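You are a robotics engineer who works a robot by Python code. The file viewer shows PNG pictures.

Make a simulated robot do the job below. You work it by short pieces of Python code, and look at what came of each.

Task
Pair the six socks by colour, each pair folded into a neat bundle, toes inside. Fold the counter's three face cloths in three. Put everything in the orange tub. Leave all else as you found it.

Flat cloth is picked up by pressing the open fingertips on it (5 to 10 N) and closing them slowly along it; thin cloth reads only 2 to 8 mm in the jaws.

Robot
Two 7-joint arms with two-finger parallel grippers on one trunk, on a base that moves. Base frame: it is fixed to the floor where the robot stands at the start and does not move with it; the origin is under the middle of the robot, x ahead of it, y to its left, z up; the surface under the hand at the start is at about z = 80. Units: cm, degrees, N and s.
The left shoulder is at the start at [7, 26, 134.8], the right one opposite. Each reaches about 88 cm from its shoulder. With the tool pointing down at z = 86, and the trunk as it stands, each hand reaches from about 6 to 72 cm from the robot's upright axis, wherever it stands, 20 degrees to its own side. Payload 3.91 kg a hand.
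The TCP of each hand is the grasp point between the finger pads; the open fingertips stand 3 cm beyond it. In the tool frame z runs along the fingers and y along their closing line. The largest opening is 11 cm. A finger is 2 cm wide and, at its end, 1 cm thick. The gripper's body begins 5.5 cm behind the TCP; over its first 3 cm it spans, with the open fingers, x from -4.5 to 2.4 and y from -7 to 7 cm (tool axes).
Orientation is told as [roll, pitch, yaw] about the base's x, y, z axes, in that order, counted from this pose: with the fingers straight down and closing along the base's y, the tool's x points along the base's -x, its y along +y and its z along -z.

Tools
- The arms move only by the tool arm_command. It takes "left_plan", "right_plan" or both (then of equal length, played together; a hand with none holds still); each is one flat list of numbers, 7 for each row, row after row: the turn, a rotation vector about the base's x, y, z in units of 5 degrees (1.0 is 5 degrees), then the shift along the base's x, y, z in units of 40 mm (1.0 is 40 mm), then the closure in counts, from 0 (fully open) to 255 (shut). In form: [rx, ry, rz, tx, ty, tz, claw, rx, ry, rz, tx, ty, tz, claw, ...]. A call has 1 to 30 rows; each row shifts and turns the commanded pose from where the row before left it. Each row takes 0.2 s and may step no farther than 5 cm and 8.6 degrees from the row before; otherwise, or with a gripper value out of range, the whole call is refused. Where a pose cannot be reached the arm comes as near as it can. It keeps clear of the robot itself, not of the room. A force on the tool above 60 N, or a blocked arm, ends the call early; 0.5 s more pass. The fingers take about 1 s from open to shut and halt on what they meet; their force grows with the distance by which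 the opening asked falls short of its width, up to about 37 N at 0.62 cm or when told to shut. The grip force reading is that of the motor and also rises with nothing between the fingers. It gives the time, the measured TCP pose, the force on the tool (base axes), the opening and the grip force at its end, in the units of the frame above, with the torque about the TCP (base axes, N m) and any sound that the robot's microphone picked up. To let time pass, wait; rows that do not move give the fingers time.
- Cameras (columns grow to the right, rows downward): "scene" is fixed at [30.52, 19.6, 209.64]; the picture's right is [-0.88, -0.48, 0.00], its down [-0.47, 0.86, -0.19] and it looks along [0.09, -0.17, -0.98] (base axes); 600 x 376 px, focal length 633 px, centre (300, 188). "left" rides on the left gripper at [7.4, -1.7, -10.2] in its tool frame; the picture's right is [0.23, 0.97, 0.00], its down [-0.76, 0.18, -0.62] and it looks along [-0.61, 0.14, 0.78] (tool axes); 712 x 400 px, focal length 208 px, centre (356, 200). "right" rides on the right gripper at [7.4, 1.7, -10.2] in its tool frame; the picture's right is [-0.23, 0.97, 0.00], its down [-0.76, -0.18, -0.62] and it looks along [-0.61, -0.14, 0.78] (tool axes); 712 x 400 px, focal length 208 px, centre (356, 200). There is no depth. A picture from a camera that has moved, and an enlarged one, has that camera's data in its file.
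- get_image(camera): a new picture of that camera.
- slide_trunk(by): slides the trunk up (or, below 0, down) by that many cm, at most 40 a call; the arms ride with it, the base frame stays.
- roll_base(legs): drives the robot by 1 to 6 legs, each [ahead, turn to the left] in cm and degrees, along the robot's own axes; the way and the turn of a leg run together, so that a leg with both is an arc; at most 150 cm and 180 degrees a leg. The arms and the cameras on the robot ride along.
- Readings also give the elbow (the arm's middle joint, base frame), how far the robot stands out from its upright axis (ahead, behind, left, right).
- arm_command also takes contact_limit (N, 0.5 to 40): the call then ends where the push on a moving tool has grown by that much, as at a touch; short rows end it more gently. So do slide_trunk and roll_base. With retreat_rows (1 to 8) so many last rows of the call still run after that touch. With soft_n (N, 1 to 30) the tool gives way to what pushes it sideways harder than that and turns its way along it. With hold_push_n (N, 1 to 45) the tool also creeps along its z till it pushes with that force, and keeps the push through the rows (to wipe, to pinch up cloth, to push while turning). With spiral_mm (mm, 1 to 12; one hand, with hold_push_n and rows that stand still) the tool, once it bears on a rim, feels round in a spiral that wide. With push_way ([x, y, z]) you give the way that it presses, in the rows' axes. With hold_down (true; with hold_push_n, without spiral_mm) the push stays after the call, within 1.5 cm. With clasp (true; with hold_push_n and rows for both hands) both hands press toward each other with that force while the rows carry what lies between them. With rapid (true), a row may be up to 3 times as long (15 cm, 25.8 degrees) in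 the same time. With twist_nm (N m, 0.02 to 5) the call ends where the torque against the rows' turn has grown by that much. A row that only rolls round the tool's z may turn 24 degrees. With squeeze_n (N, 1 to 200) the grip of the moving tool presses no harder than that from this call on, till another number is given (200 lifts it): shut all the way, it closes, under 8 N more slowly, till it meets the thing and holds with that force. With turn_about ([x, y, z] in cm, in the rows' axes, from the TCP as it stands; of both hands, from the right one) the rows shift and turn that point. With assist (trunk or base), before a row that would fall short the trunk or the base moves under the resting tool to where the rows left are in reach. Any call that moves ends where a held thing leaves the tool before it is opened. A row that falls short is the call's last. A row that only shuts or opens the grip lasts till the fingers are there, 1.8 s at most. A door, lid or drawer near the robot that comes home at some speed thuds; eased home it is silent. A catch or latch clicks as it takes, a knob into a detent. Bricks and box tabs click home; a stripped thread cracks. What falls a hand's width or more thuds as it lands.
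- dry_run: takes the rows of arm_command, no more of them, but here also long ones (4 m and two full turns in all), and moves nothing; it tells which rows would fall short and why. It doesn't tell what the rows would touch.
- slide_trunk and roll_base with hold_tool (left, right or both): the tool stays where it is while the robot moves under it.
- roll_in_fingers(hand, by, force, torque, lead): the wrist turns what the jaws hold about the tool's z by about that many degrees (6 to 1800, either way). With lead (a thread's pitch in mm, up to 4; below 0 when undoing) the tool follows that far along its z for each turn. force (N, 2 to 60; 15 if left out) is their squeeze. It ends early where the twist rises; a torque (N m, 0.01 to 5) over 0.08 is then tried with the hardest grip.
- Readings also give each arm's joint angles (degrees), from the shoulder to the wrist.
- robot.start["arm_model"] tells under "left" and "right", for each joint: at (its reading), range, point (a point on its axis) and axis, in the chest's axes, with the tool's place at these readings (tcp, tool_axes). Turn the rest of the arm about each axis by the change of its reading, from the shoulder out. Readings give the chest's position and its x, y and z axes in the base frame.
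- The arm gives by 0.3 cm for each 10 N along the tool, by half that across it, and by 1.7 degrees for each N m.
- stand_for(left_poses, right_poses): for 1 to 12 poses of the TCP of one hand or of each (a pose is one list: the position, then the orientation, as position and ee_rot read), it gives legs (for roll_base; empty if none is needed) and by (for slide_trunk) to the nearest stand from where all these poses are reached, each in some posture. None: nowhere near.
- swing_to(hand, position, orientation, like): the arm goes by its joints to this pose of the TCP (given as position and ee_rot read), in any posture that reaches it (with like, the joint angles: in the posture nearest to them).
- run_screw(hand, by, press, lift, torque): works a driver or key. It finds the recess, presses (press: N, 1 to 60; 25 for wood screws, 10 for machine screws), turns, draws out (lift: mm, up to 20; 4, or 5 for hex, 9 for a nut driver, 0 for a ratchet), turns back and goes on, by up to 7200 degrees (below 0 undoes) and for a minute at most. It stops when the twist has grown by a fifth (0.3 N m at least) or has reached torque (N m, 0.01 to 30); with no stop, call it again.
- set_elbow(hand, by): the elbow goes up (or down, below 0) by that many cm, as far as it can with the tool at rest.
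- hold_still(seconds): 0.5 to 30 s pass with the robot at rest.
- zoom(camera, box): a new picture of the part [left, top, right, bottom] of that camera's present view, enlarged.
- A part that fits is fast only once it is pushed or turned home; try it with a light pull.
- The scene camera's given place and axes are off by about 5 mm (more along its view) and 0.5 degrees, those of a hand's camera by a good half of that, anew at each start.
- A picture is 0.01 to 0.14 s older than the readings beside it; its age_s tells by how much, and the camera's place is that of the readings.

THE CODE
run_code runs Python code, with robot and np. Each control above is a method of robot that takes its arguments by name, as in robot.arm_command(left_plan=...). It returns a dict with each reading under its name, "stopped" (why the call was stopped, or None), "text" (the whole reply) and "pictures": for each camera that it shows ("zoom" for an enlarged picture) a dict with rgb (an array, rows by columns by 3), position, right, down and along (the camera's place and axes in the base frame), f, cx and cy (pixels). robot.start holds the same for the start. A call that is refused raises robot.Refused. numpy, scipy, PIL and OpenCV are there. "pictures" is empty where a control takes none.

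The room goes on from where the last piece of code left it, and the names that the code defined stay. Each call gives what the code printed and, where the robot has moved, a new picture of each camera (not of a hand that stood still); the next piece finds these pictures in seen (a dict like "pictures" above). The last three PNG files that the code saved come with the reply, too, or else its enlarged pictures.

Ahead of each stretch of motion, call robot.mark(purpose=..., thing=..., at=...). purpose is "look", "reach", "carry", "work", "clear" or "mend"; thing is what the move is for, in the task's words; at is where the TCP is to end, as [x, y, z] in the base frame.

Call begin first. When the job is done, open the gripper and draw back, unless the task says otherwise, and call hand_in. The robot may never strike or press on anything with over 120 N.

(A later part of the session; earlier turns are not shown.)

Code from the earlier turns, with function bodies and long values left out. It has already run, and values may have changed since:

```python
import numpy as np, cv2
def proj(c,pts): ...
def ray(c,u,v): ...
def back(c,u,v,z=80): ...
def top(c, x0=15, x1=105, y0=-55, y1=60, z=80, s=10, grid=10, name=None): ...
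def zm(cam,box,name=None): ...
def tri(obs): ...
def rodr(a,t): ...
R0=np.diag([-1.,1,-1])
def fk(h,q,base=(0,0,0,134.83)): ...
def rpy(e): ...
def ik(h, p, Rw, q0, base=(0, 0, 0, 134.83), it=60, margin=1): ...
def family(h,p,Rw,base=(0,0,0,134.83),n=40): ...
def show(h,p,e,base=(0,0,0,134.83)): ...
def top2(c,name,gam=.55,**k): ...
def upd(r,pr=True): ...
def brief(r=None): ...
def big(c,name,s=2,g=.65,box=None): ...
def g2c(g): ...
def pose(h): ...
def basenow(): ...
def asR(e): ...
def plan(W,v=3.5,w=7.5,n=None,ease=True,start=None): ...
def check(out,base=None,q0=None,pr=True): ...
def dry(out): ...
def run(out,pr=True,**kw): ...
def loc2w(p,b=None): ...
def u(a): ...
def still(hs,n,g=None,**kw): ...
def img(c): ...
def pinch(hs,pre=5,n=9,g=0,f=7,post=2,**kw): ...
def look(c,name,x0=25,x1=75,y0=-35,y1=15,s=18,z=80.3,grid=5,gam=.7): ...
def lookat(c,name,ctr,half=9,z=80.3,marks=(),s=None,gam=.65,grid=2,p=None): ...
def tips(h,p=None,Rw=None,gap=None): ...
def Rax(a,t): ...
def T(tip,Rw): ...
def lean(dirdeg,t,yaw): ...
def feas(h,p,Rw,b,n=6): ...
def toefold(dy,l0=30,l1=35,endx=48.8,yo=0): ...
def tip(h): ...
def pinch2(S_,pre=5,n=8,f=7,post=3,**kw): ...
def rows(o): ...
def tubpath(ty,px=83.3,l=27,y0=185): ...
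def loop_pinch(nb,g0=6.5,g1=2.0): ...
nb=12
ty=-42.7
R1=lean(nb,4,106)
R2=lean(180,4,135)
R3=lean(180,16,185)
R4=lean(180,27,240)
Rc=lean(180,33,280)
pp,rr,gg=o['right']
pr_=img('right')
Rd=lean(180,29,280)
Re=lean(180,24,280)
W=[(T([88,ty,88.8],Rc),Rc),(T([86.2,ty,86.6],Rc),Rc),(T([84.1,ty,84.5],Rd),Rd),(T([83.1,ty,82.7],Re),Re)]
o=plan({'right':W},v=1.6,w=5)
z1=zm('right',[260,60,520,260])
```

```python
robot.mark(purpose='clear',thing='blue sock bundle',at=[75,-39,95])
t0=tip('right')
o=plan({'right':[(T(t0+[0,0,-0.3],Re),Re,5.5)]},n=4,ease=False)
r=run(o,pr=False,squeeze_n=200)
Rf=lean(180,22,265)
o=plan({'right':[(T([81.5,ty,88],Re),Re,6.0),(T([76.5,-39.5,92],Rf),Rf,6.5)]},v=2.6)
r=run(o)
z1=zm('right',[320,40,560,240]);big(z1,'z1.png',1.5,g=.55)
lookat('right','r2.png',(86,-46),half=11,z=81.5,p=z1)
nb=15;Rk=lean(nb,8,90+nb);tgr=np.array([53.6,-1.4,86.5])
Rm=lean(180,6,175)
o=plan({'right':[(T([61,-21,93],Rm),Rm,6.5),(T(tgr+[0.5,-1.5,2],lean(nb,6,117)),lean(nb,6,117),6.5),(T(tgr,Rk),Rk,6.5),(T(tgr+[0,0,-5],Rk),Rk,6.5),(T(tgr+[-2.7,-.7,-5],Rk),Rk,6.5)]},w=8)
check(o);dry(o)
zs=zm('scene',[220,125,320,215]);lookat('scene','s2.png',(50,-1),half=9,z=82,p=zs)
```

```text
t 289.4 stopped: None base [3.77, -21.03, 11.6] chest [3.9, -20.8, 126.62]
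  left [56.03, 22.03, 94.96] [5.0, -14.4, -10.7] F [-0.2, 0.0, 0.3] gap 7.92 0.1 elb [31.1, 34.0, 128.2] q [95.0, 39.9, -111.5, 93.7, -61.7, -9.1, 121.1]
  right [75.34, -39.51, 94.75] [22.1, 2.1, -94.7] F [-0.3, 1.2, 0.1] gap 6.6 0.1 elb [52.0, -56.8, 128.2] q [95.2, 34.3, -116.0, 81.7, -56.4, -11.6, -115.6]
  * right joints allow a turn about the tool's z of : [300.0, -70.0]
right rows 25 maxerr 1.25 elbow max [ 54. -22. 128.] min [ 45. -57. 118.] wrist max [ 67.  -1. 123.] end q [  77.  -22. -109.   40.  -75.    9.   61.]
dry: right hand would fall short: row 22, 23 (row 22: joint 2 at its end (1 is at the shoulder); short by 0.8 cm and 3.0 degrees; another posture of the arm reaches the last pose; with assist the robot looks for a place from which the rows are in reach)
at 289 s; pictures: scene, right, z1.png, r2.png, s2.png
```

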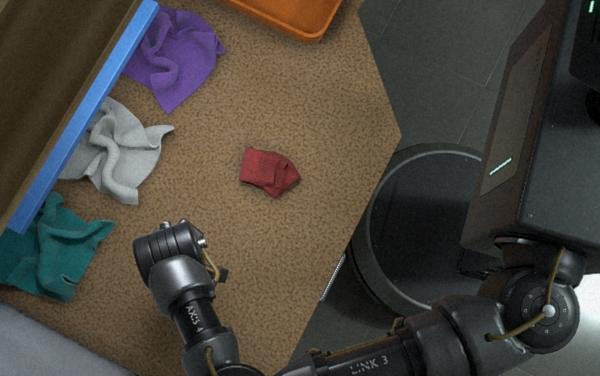

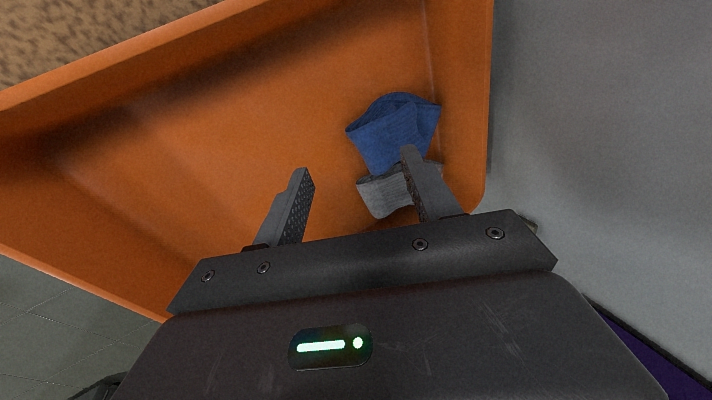

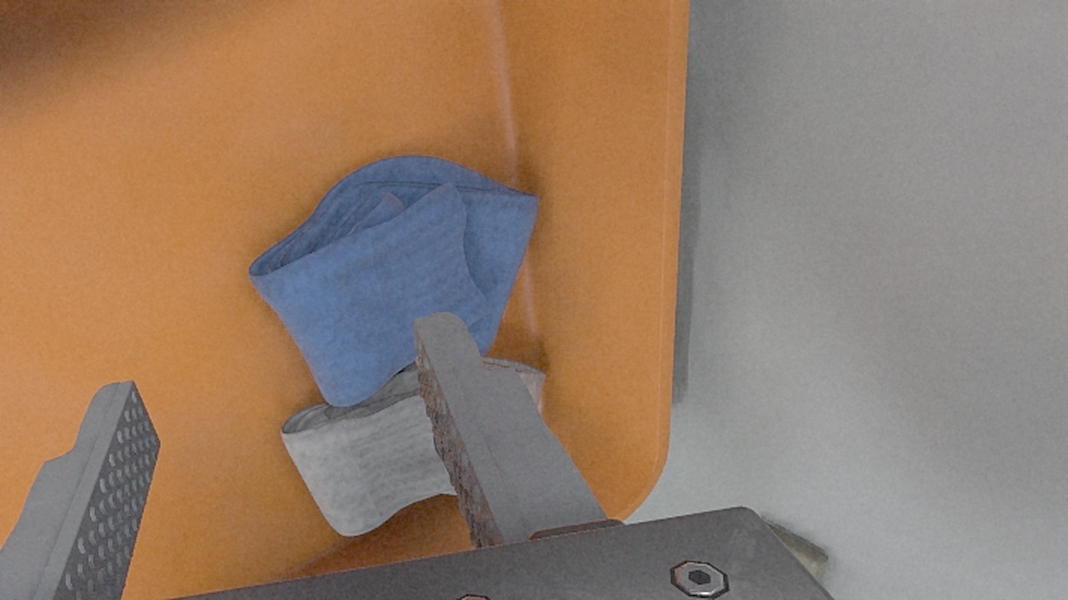

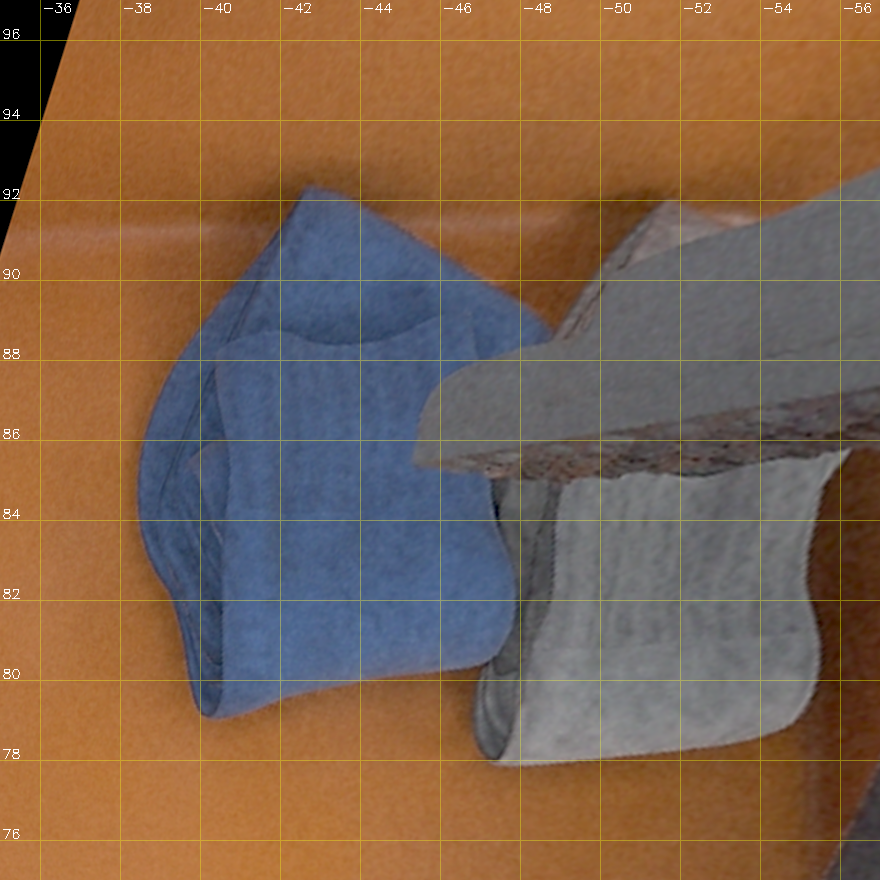

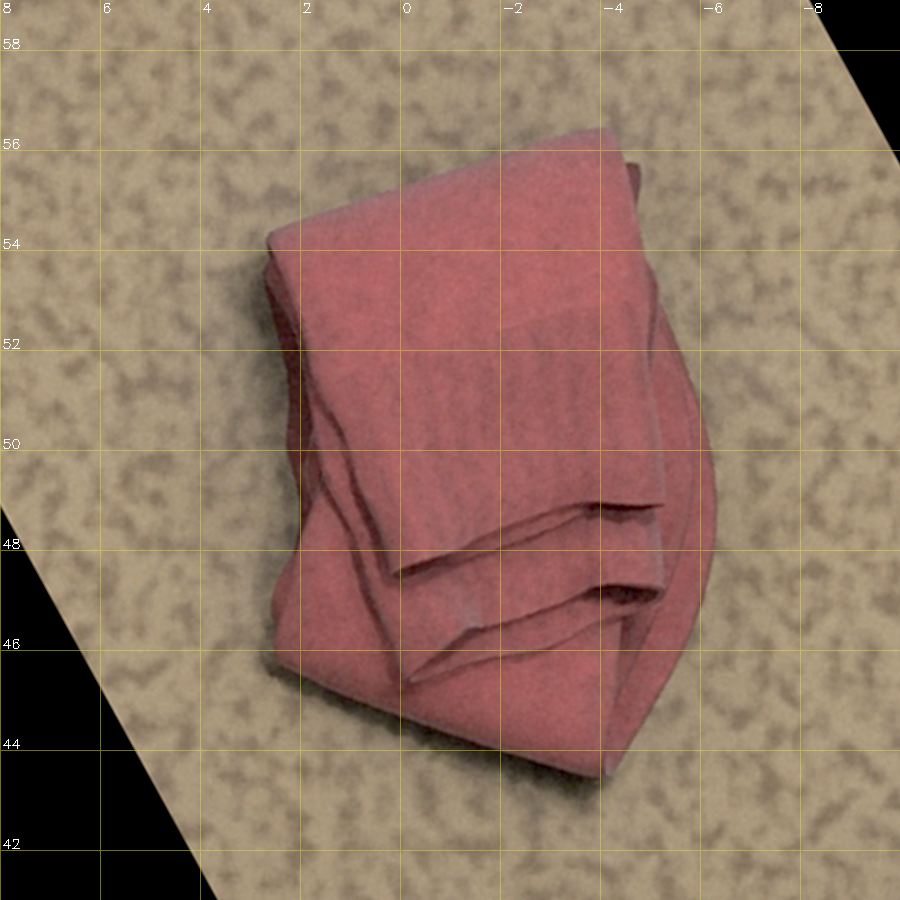

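```python
nb=16
for dr,tl in [(-15,9.5),(-25,10.5),(-35,13)]:
    Rk=lean(dr,tl,90+nb);tgr=np.array([53.5,-0.9,86.5])
    Rq=lean(dr-15,tl,120);Rm=lean(230,8,175)
    o=plan({'right':[(T([61,-21,93],Rm),Rm,6.5),(T(tgr+[0.5,-1.8,2],Rq),Rq,6.5),(T(tgr,Rk),Rk,6.5),(T(tgr+[0,0,-5],Rk),Rk,6.5),(T(tgr+[-2.7,-.7,-5],Rk),Rk,6.5)]},w=8)
    print(dr,tl);dry(o)
```

```text
-15 9.5
dry: every row is in reach
-25 10.5
dry: every row is in reach
-35 13
dry: every row is in reach
at 289 s; pictures: scene
```

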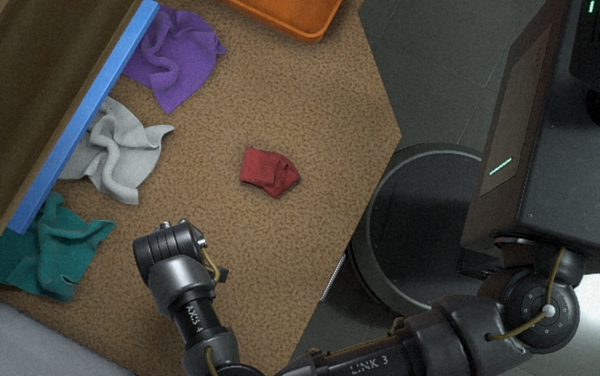

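```python
dr,tl=-25,10.5
Rk=lean(dr,tl,90+nb);Rq=lean(dr-15,tl,120);Rm=lean(230,8,175)
robot.mark(purpose='reach',thing='red sock bundle',at=[float(x) for x in T(tgr+[0,0,-5],Rk)])
o=plan({'right':[(T([61,-21,93],Rm),Rm,6.5),(T(tgr+[0.5,-1.8,2],Rq),Rq,6.5),(T(tgr,Rk),Rk,6.5)]},w=8)
r=run(o)
z1=zm('right',[260,70,480,250]);big(z1,'z1.png',1.5,g=.5)
lookat('right','r2.png',(51,-2),half=9,z=82,marks=tips('right',T(tgr+[0,0,-5],Rk),Rk,6.5),p=z1)
```

```text
t 294.5 stopped: None base [3.77, -21.03, 11.6] chest [3.89, -20.77, 126.77]
  left [56.02, 22.06, 94.95] [5.0, -14.4, -10.7] F [0.3, 0.1, 0.0] gap 7.92 0.1 elb [31.2, 33.9, 128.3] q [95.0, 39.8, -112.0, 93.6, -61.3, -9.0, 121.2]
  right [53.99, -1.13, 89.5] [7.9, -7.0, 105.6] F [-0.2, 0.2, -0.1] gap 6.6 0.0 elb [46.9, -23.4, 121.4] q [82.6, -18.3, -105.9, 42.8, -73.7, 15.3, 58.6]
  * right joints allow a turn about the tool's z of : [120.0, -270.0]
at 295 s; pictures: scene, right, z1.png, r2.png
```

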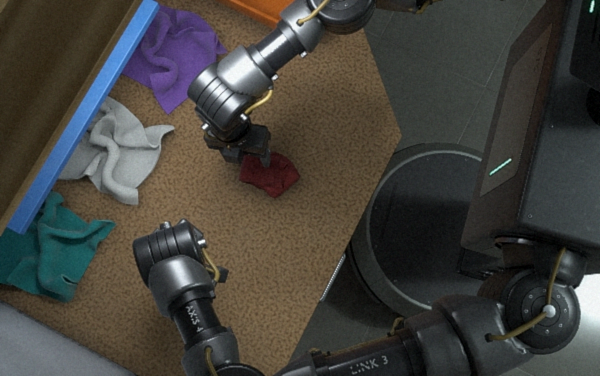

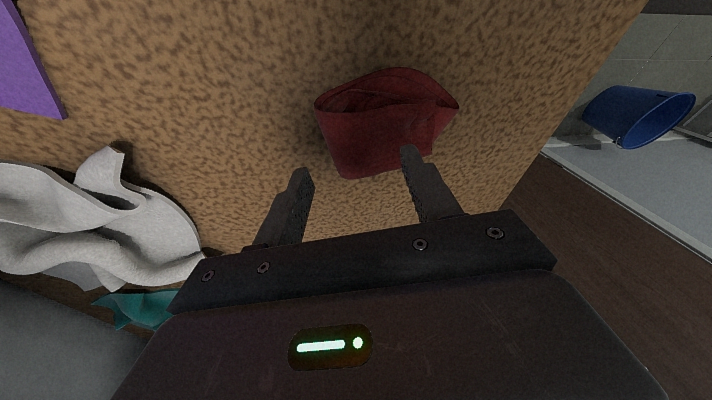

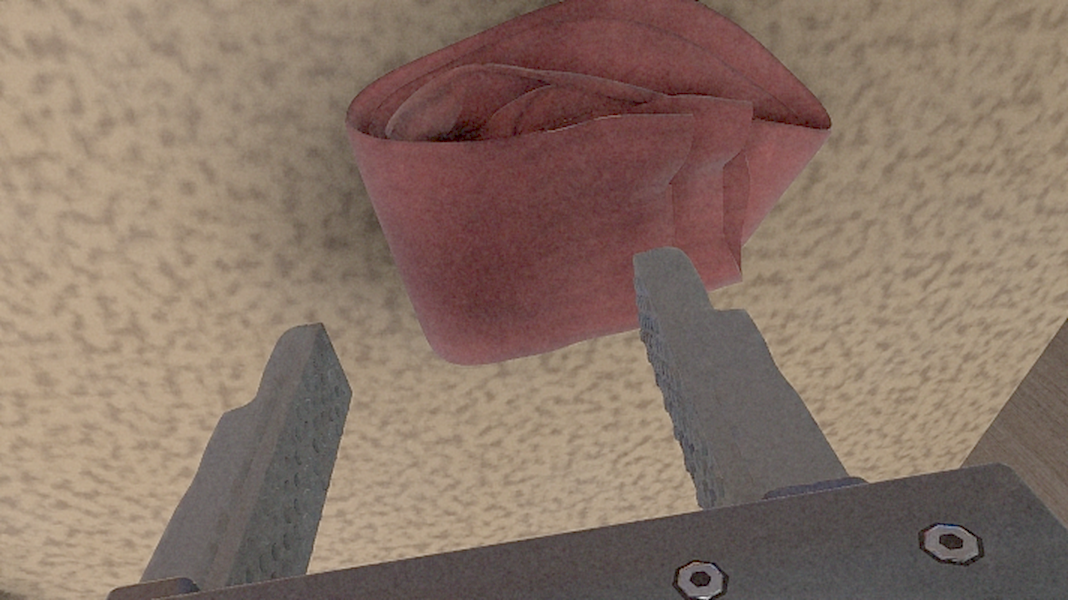

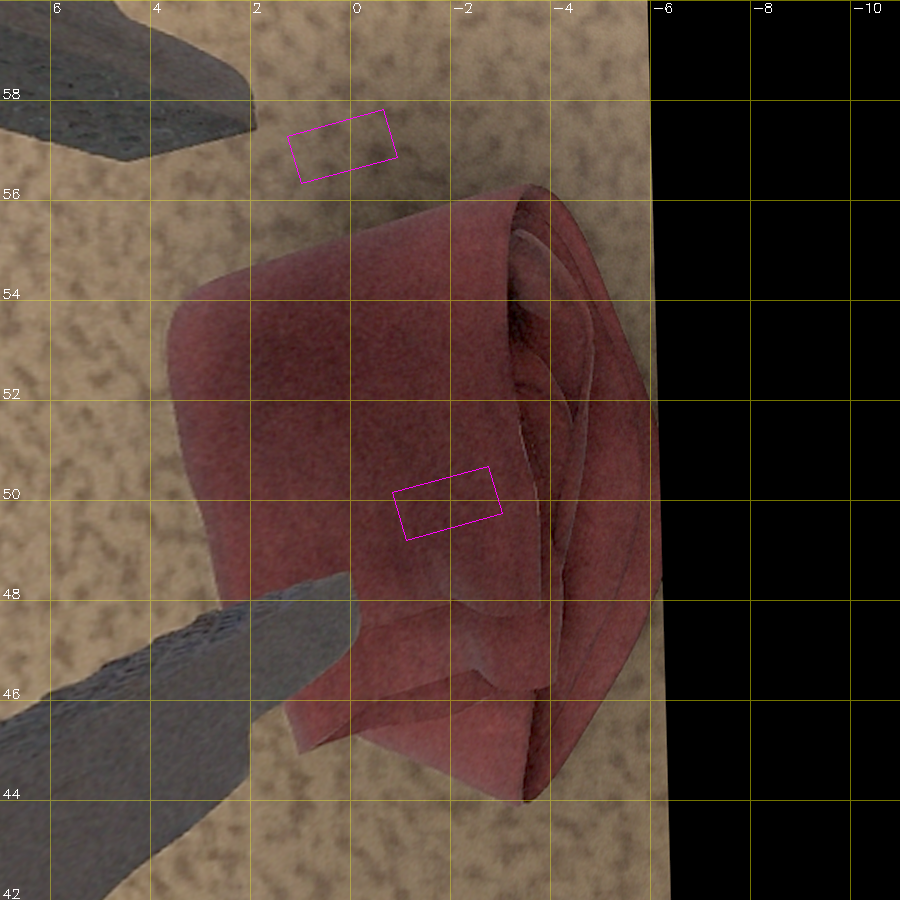

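```python
o=plan({'right':[(T([53.5,-0.7,81.8],Rk),Rk,6.5)]},v=2)
r=run(o,pr=False)
r=loop_pinch(nb)
print(tip('right'))
z1=zm('right',[260,50,480,230]);big(z1,'z1.png',1.5,g=.5)
ty=-35.0
R1=lean(-35,8,110);R2=lean(240,6,138);R3=lean(200,14,185);R4=lean(180,26,240);Rc=lean(180,33,281)
W=[(T([49.7,-2.5,87],R1),R1),(T([52,-11,96.5],R2),R2),(T([61,-28,98.2],R3),R3),(T([75,-36,94.5],R4),R4),(T([88.5,ty-.5,91.5],Rc),Rc)]
o=plan({'right':W},v=3.4,w=8)
check(o);dry(o)
pp,rr,gg=o['right']
for p,q in zip(pp,rr):
    Rt=q.as_matrix()@R0
    print((p+Rt[:,2]*3).round(1),(p-Rt[:,2]*31).round(0))
```

```text
t 298.2 stopped: None base [3.77, -21.03, 11.6] chest [3.88, -20.78, 126.56]
  left [56.01, 22.05, 94.95] [5.0, -14.4, -10.7] F [0.1, 0.4, -0.1] gap 7.92 0.0 elb [31.2, 34.0, 128.2] q [95.2, 39.9, -111.9, 93.8, -61.5, -8.9, 121.3]
  right [51.78, -1.46, 84.35] [7.8, -7.0, 105.5] F [2.2, 1.4, 4.4] gap 1.89 5.3 elb [46.6, -24.0, 118.1] q [77.7, -17.4, -108.4, 46.2, -68.9, 11.6, 61.8]
  * right joints allow a turn about the tool's z of : [130.0, -260.0]
t 299.6 stopped: None base [3.77, -21.03, 11.6] chest [3.88, -20.76, 126.55]
  left [56.01, 22.07, 94.96] [5.0, -14.4, -10.7] F [0.2, 0.1, -0.3] gap 7.92 0.0 elb [31.1, 34.0, 128.2] q [95.3, 39.9, -111.9, 93.8, -61.5, -8.9, 121.3]
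  right [51.43, -1.56, 84.45] [7.8, -7.1, 105.5] F [1.9, 1.4, 3.6] gap 1.65 6.7 elb [46.9, -24.5, 118.1] q [77.7, -16.6, -107.6, 48.3, -69.0, 10.5, 62.8]
  * right joints allow a turn about the tool's z of : [120.0, -270.0]
[50.93948468 -1.31479275 81.50054783]
right rows 26 maxerr 0.0 elbow max [ 54. -24. 133.] min [ 47. -56. 118.] wrist max [ 72.  -3. 127.] end q [  93.   17. -133.   51.  -38.   -0. -133.]
dry: every row is in reach
[50.9 -1.3 81.5] [ 56.  -4. 115.]
[50.5 -1.5 82.8] [ 56.  -4. 116.]
[49.8 -2.  85.4] [ 54.  -5. 119.]
[49.8 -3.1 88.3] [ 53.  -6. 122.]
[50.2 -5.  91.4] [ 52.  -7. 125.]
[50.9 -7.4 94.3] [ 51. -10. 128.]
[ 51.7 -10.   96.1] [ 50. -13. 130.]
[ 52.5 -12.6  96.8] [ 50. -15. 131.]
[ 53.6 -15.5  97.2] [ 50. -18. 131.]
[ 55.1 -18.7  97.6] [ 51. -21. 131.]
[ 56.6 -21.8  97.9] [ 51. -24. 131.]
[ 58.3 -24.7  98.1] [ 52. -27. 131.]
[ 60.  -27.   98.2] [ 53. -30. 131.]
[ 61.7 -28.7  98.2] [ 54. -31. 131.]
[ 63.4 -30.3  98. ] [ 54. -32. 131.]
[ 65.2 -31.8  97.5] [ 55. -33. 130.]
[ 67.  -33.2  97. ] [ 56. -34. 129.]
[ 68.9 -34.4  96.3] [ 57. -35. 128.]
[ 70.9 -35.3  95.7] [ 58. -35. 127.]
[ 73.  -35.8  95. ] [ 59. -36. 126.]
[ 75.2 -36.   94.5] [ 60. -36. 125.]
[ 77.5 -36.   93.9] [ 62. -36. 124.]
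[ 79.9 -36.   93.3] [ 64. -36. 123.]
[ 82.5 -35.9  92.8] [ 65. -36. 122.]
[ 85.2 -35.8  92.2] [ 67. -36. 121.]
[ 87.4 -35.6  91.7] [ 69. -36. 120.]
[ 88.5 -35.5  91.5] [ 70. -36. 120.]
at 301 s; pictures: scene, right, z1.png
```

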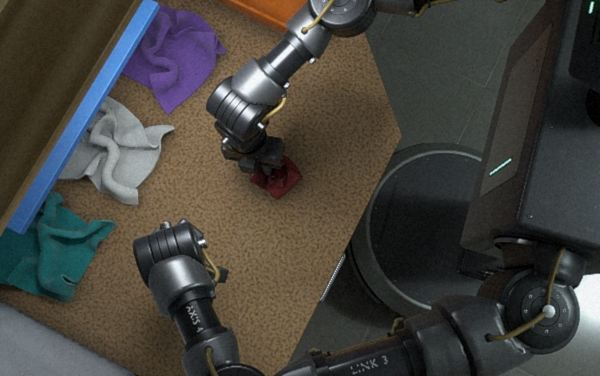

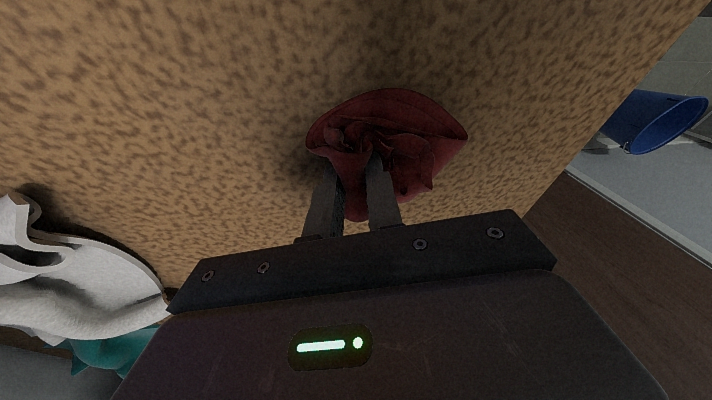

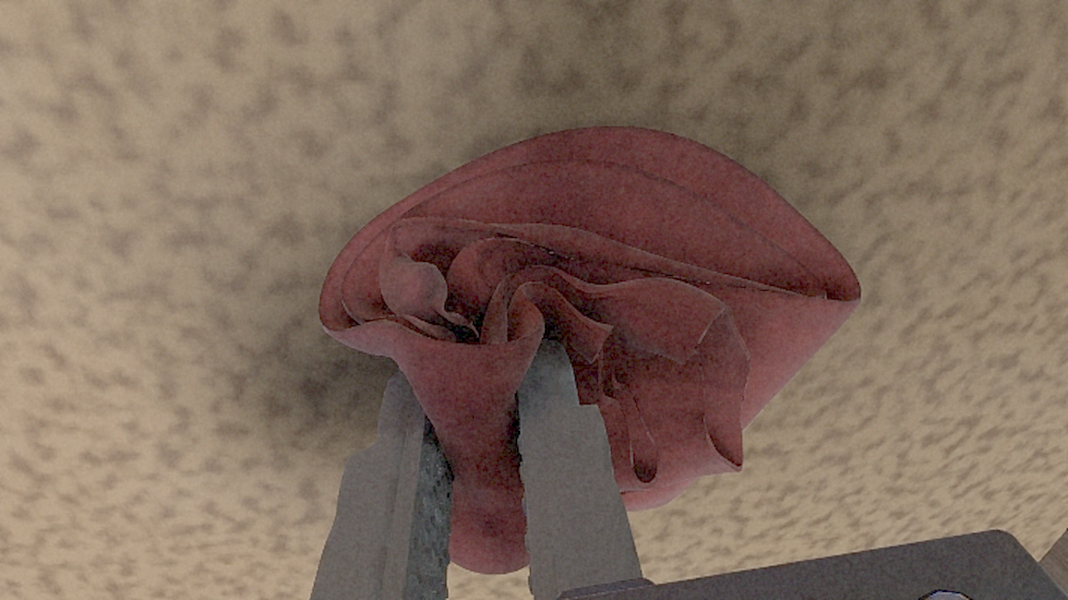

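```python
robot.mark(purpose='carry',thing='red sock bundle',at=[81.5,ty,85.3])
r=run(o)
pr_=img('right');big(pr_,'r.png',2)
z1=zm('right',[240,60,460,240]);big(z1,'z1.png',1.5,g=.5)
```

```text
t 306.5 stopped: None base [3.77, -21.03, 11.6] chest [3.9, -20.8, 126.55]
  left [56.03, 22.03, 94.96] [5.0, -14.4, -10.7] F [-0.3, 0.1, 0.0] gap 7.92 0.1 elb [31.1, 34.0, 128.2] q [95.2, 39.9, -111.9, 93.8, -61.5, -8.9, 121.3]
  right [86.75, -35.63, 93.84] [32.9, -5.8, -81.0] F [-0.6, 1.3, 0.1] gap 1.23 8.8 elb [53.9, -47.2, 125.4] q [91.0, 19.1, -124.9, 51.7, -41.1, -4.8, -138.2]
  * right joints allow a turn about the tool's z of : [360.0, -50.0]
at 307 s; pictures: scene, right, r.png, z1.png
```

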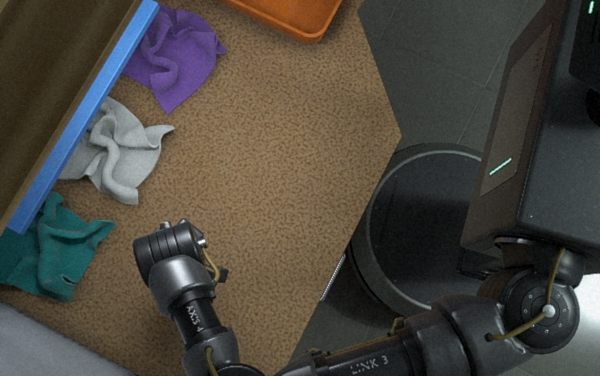

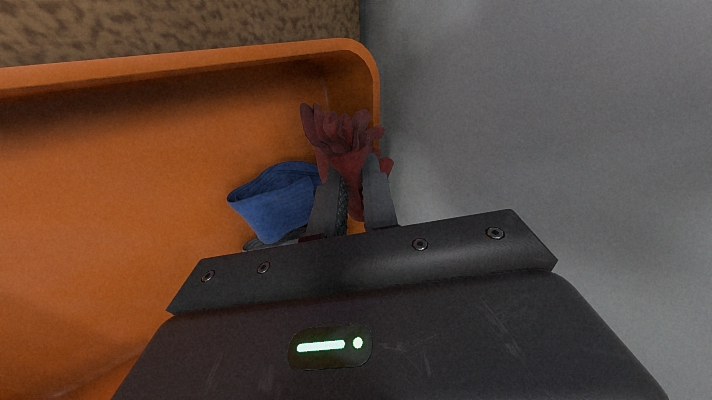

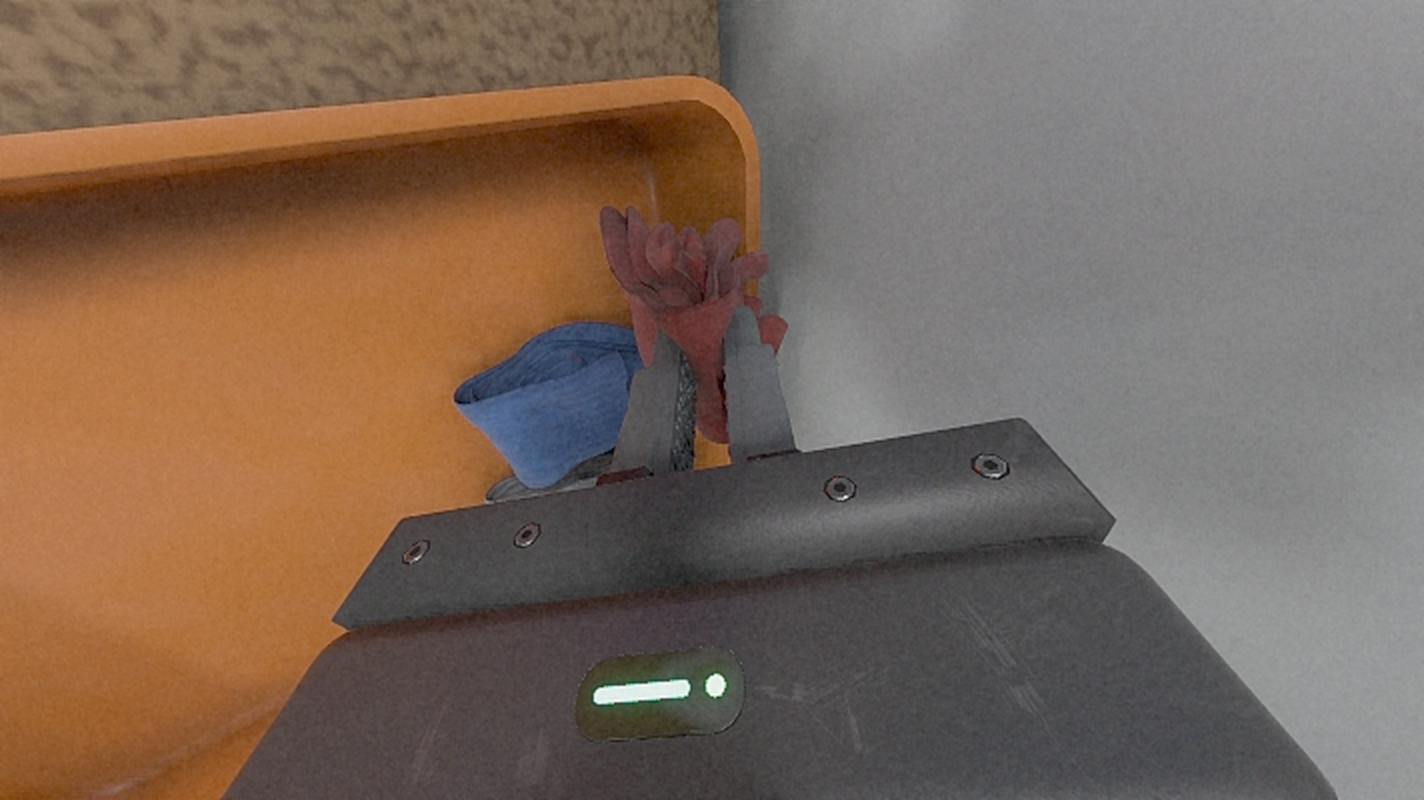

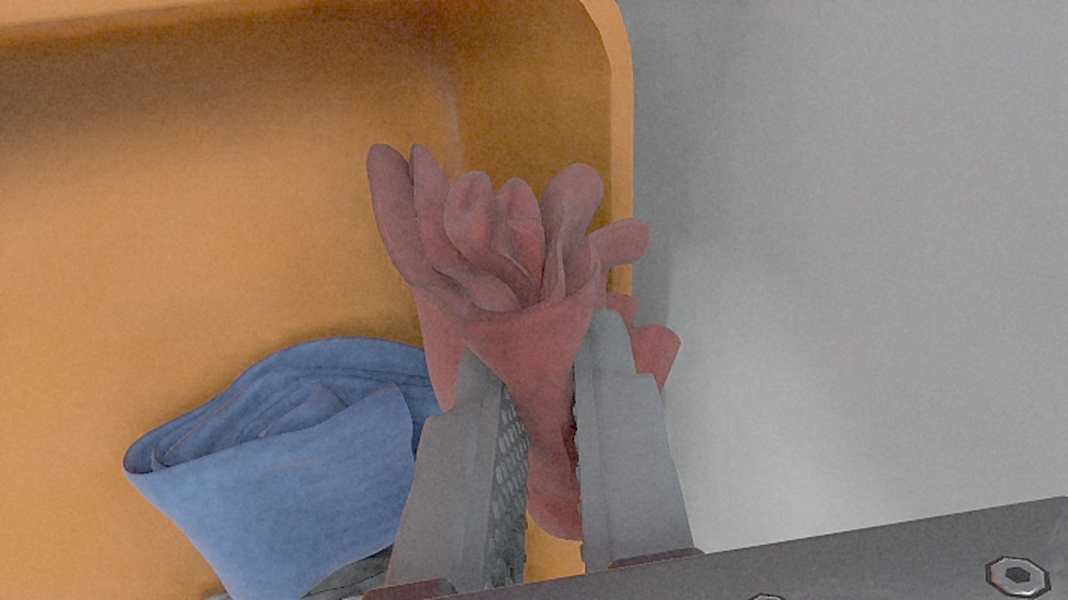

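```python
ty=-34.8
Rd=lean(180,29,281);Re=lean(180,24,281)
W=[(T([87.8,ty-.3,89],Rc),Rc),(T([86.0,ty,86.8],Rc),Rc),(T([83.8,ty,84.6],Rd),Rd),(T([82.8,ty,82.8],Re),Re)]
o=plan({'right':W},v=1.6,w=5)
r=run(o)
z1=zm('right',[260,40,520,260]);big(z1,'z1.png',1.5,g=.5)
lookat('right','r2.png',(86,-37),half=10,z=81.5,p=z1)
```

```text
t 308.9 stopped: None base [3.77, -21.03, 11.6] chest [3.87, -20.8, 126.56]
  left [56.0, 22.04, 94.97] [5.0, -14.4, -10.7] F [-0.4, 0.1, -0.1] gap 7.92 0.0 elb [31.2, 34.0, 128.2] q [95.2, 39.9, -111.9, 93.8, -61.5, -8.9, 121.3]
  right [81.59, -34.78, 85.59] [23.6, -4.6, -79.6] F [-0.6, 1.2, 0.7] gap 1.23 8.2 elb [53.6, -46.1, 121.2] q [84.5, 17.4, -125.1, 50.9, -42.5, -1.6, -137.0]
  * right joints allow a turn about the tool's z of : [360.0, -50.0]
at 309 s; pictures: scene, right, z1.png, r2.png
```

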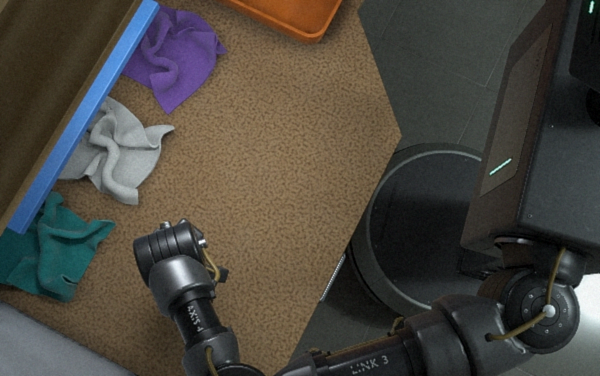

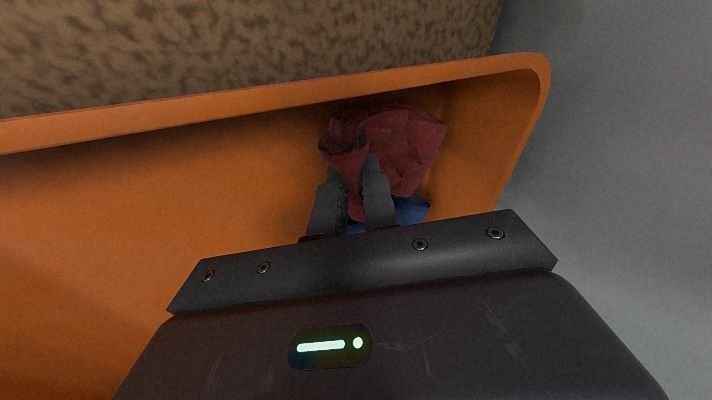

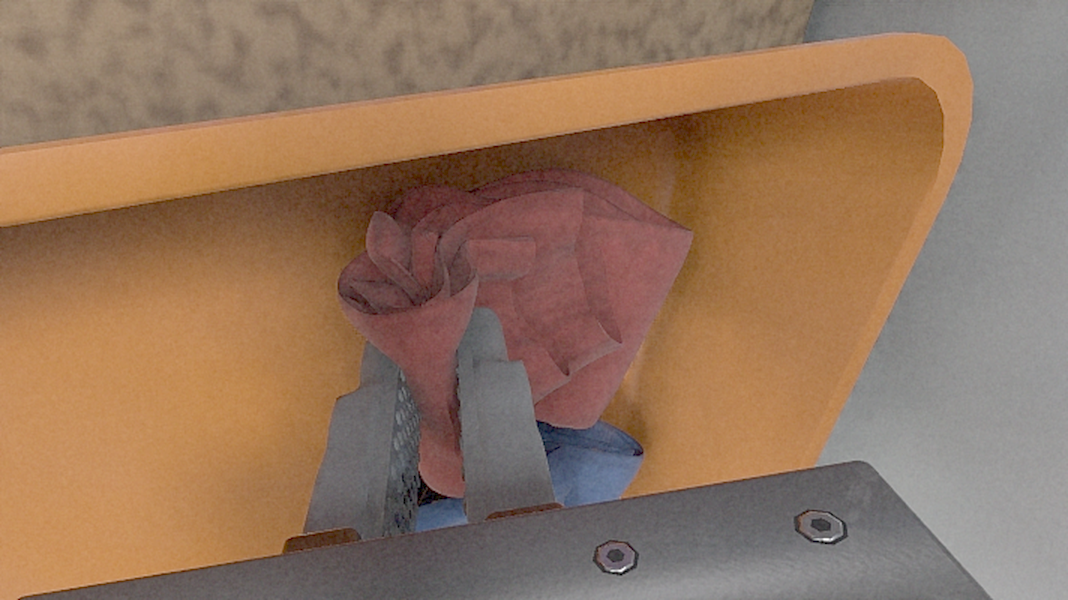

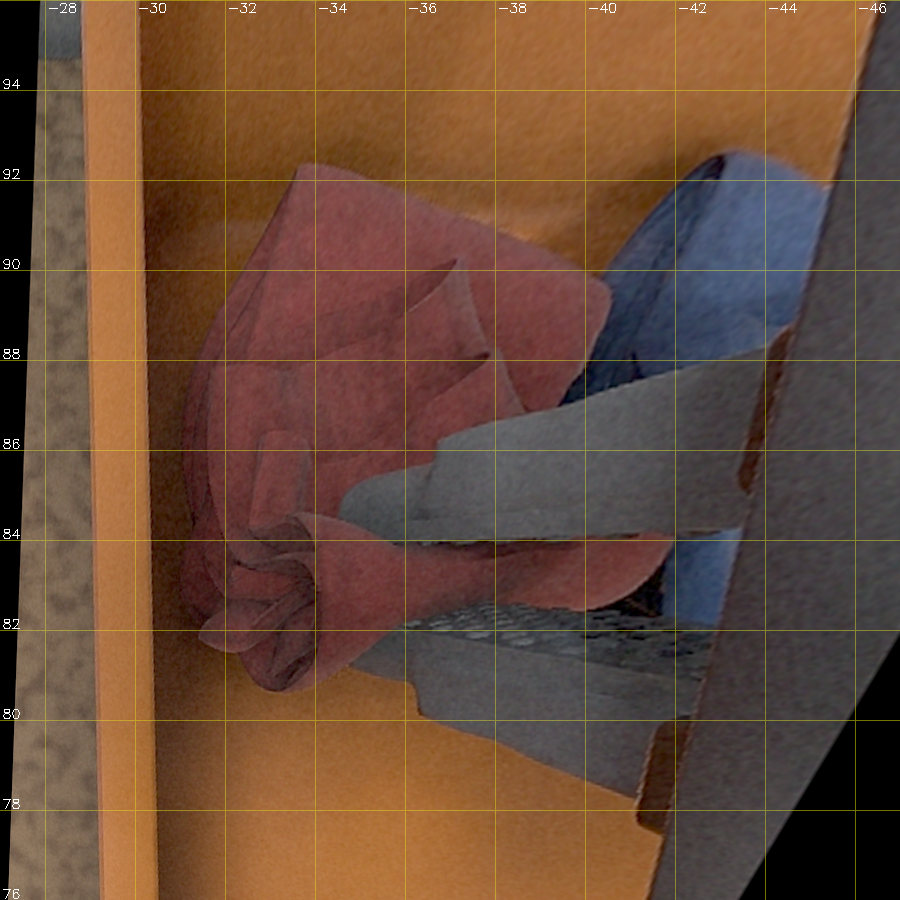

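```python
robot.mark(purpose='clear',thing='red sock bundle',at=[74,-32,95])
t0=tip('right')
o=plan({'right':[(T(t0+[0,0,-0.3],Re),Re,5.8)]},n=4,ease=False)
r=run(o,pr=False,squeeze_n=200)
Rf=lean(180,22,262)
o=plan({'right':[(T([81.0,ty,88.3],Re),Re,6.0),(T([75,-33,92.5],Rf),Rf,6.0)]},v=2.6)
r=run(o)
z1=zm('right',[320,40,560,240]);big(z1,'z1.png',1.5,g=.5)
lookat('right','r2.png',(85,-41),half=13,z=82,p=z1)
zs=zm('scene',[100,0,260,125]);big(zs,'s2.png',1.6)
```

```text
t 312.0 stopped: None base [3.77, -21.03, 11.6] chest [3.9, -20.79, 126.55]
  left [56.02, 22.05, 94.96] [5.0, -14.4, -10.7] F [-0.2, -0.1, -0.2] gap 7.92 0.2 elb [31.2, 34.0, 128.2] q [95.2, 39.9, -111.9, 93.8, -61.5, -8.9, 121.3]
  right [73.94, -33.08, 95.37] [21.9, 2.8, -97.8] F [-0.5, 1.1, 0.3] gap 6.12 0.1 elb [53.3, -51.9, 128.6] q [95.5, 26.8, -114.9, 82.2, -60.3, -12.7, -104.4]
  * right joints allow a turn about the tool's z of : [290.0, -80.0]
at 312 s; pictures: scene, right, z1.png, r2.png, s2.png
```

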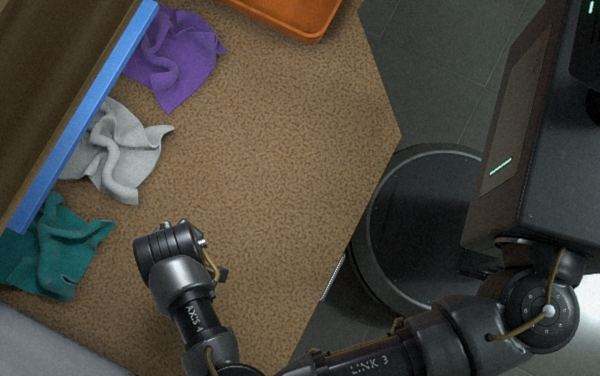

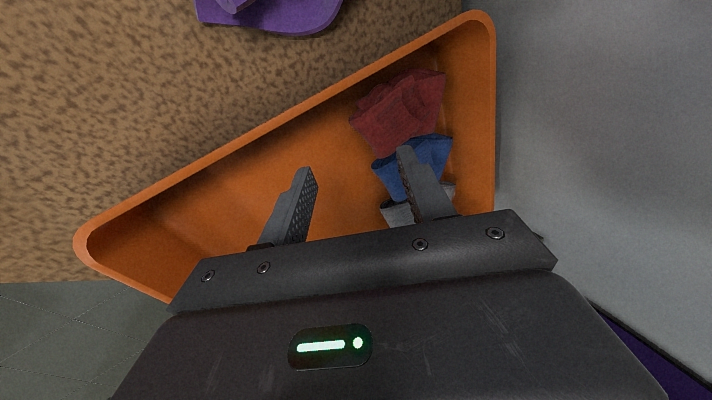

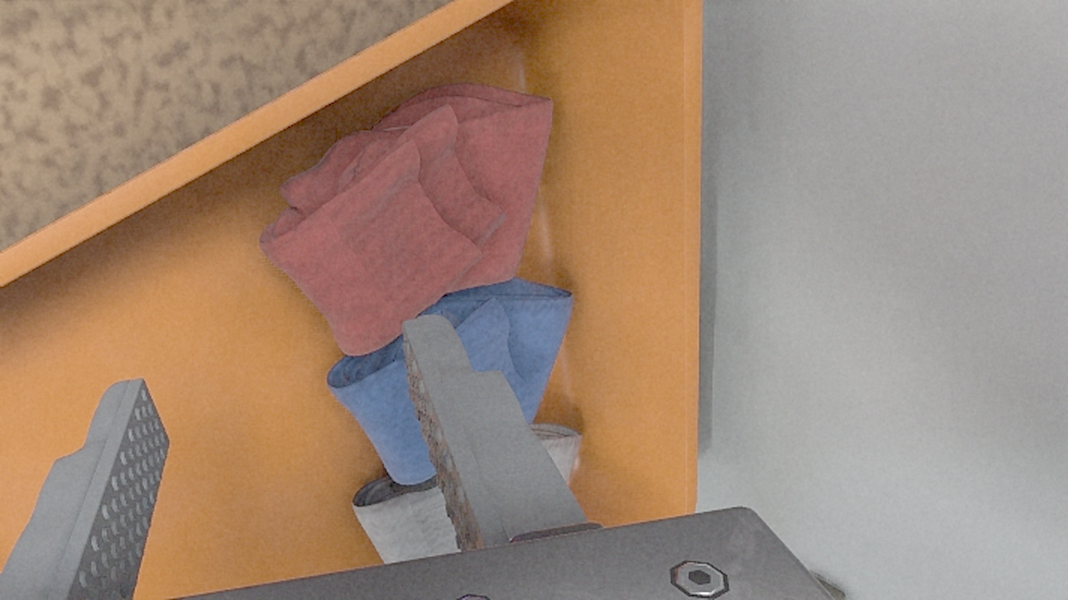

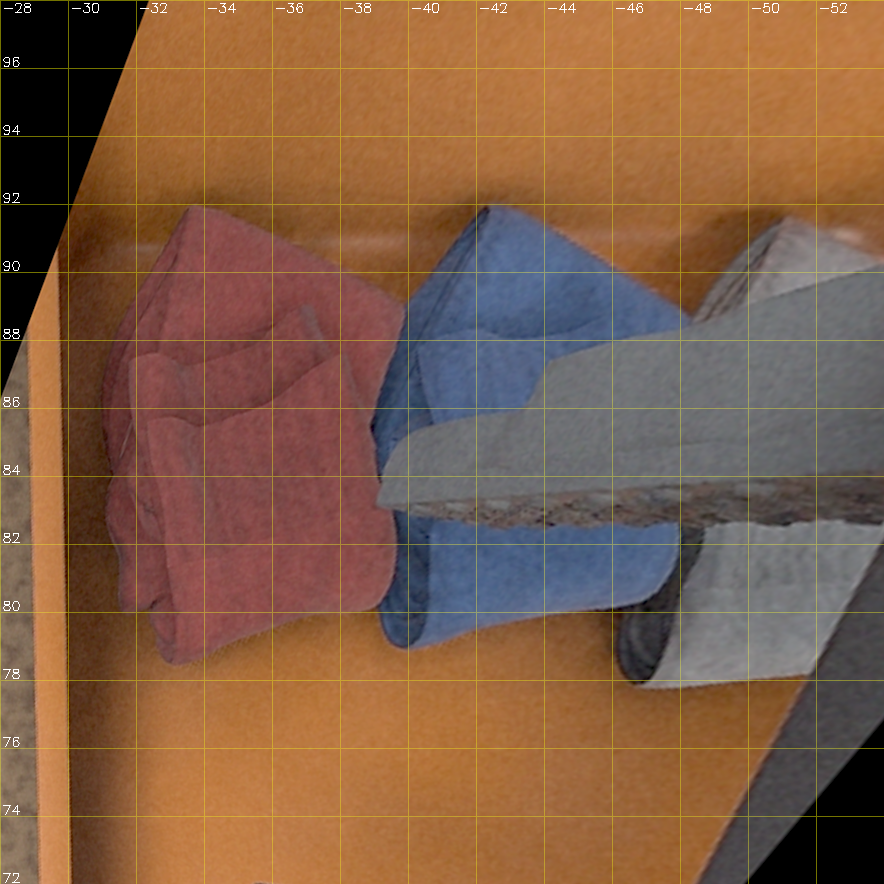

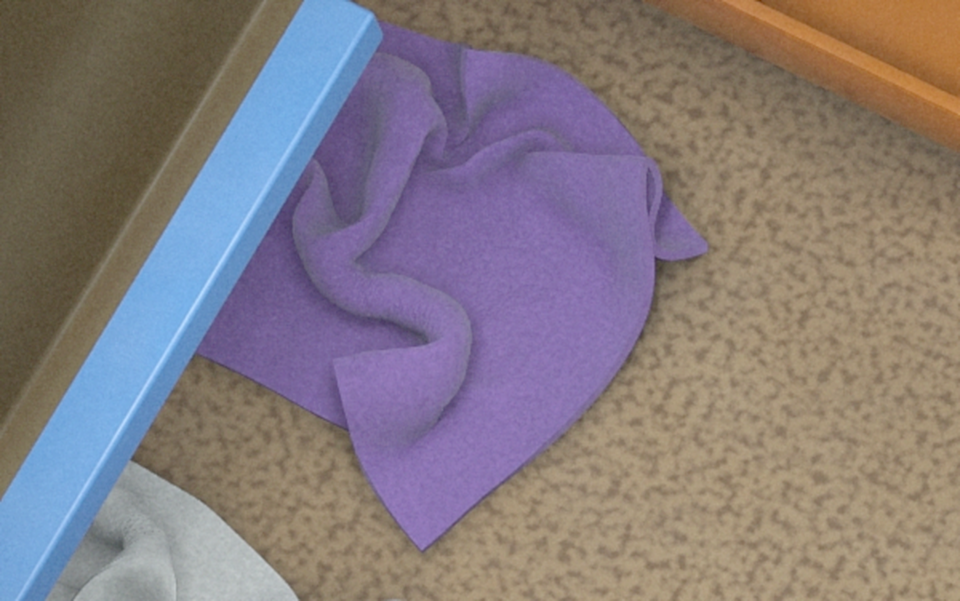

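```python
zs=zm('scene',[100,0,260,125])
lookat('scene','p.png',(80,-13),half=15,z=80.5,p=zs)
zw=zm('scene',[40,85,200,215])
lookat('scene','w.png',(80,10),half=15,z=80.5,p=zw)
zt=zm('scene',[0,180,140,310])
lookat('scene','t.png',(82,32),half=15,z=80.5,p=zt)
```

```text
at 312 s; pictures: p.png, w.png, t.png
```

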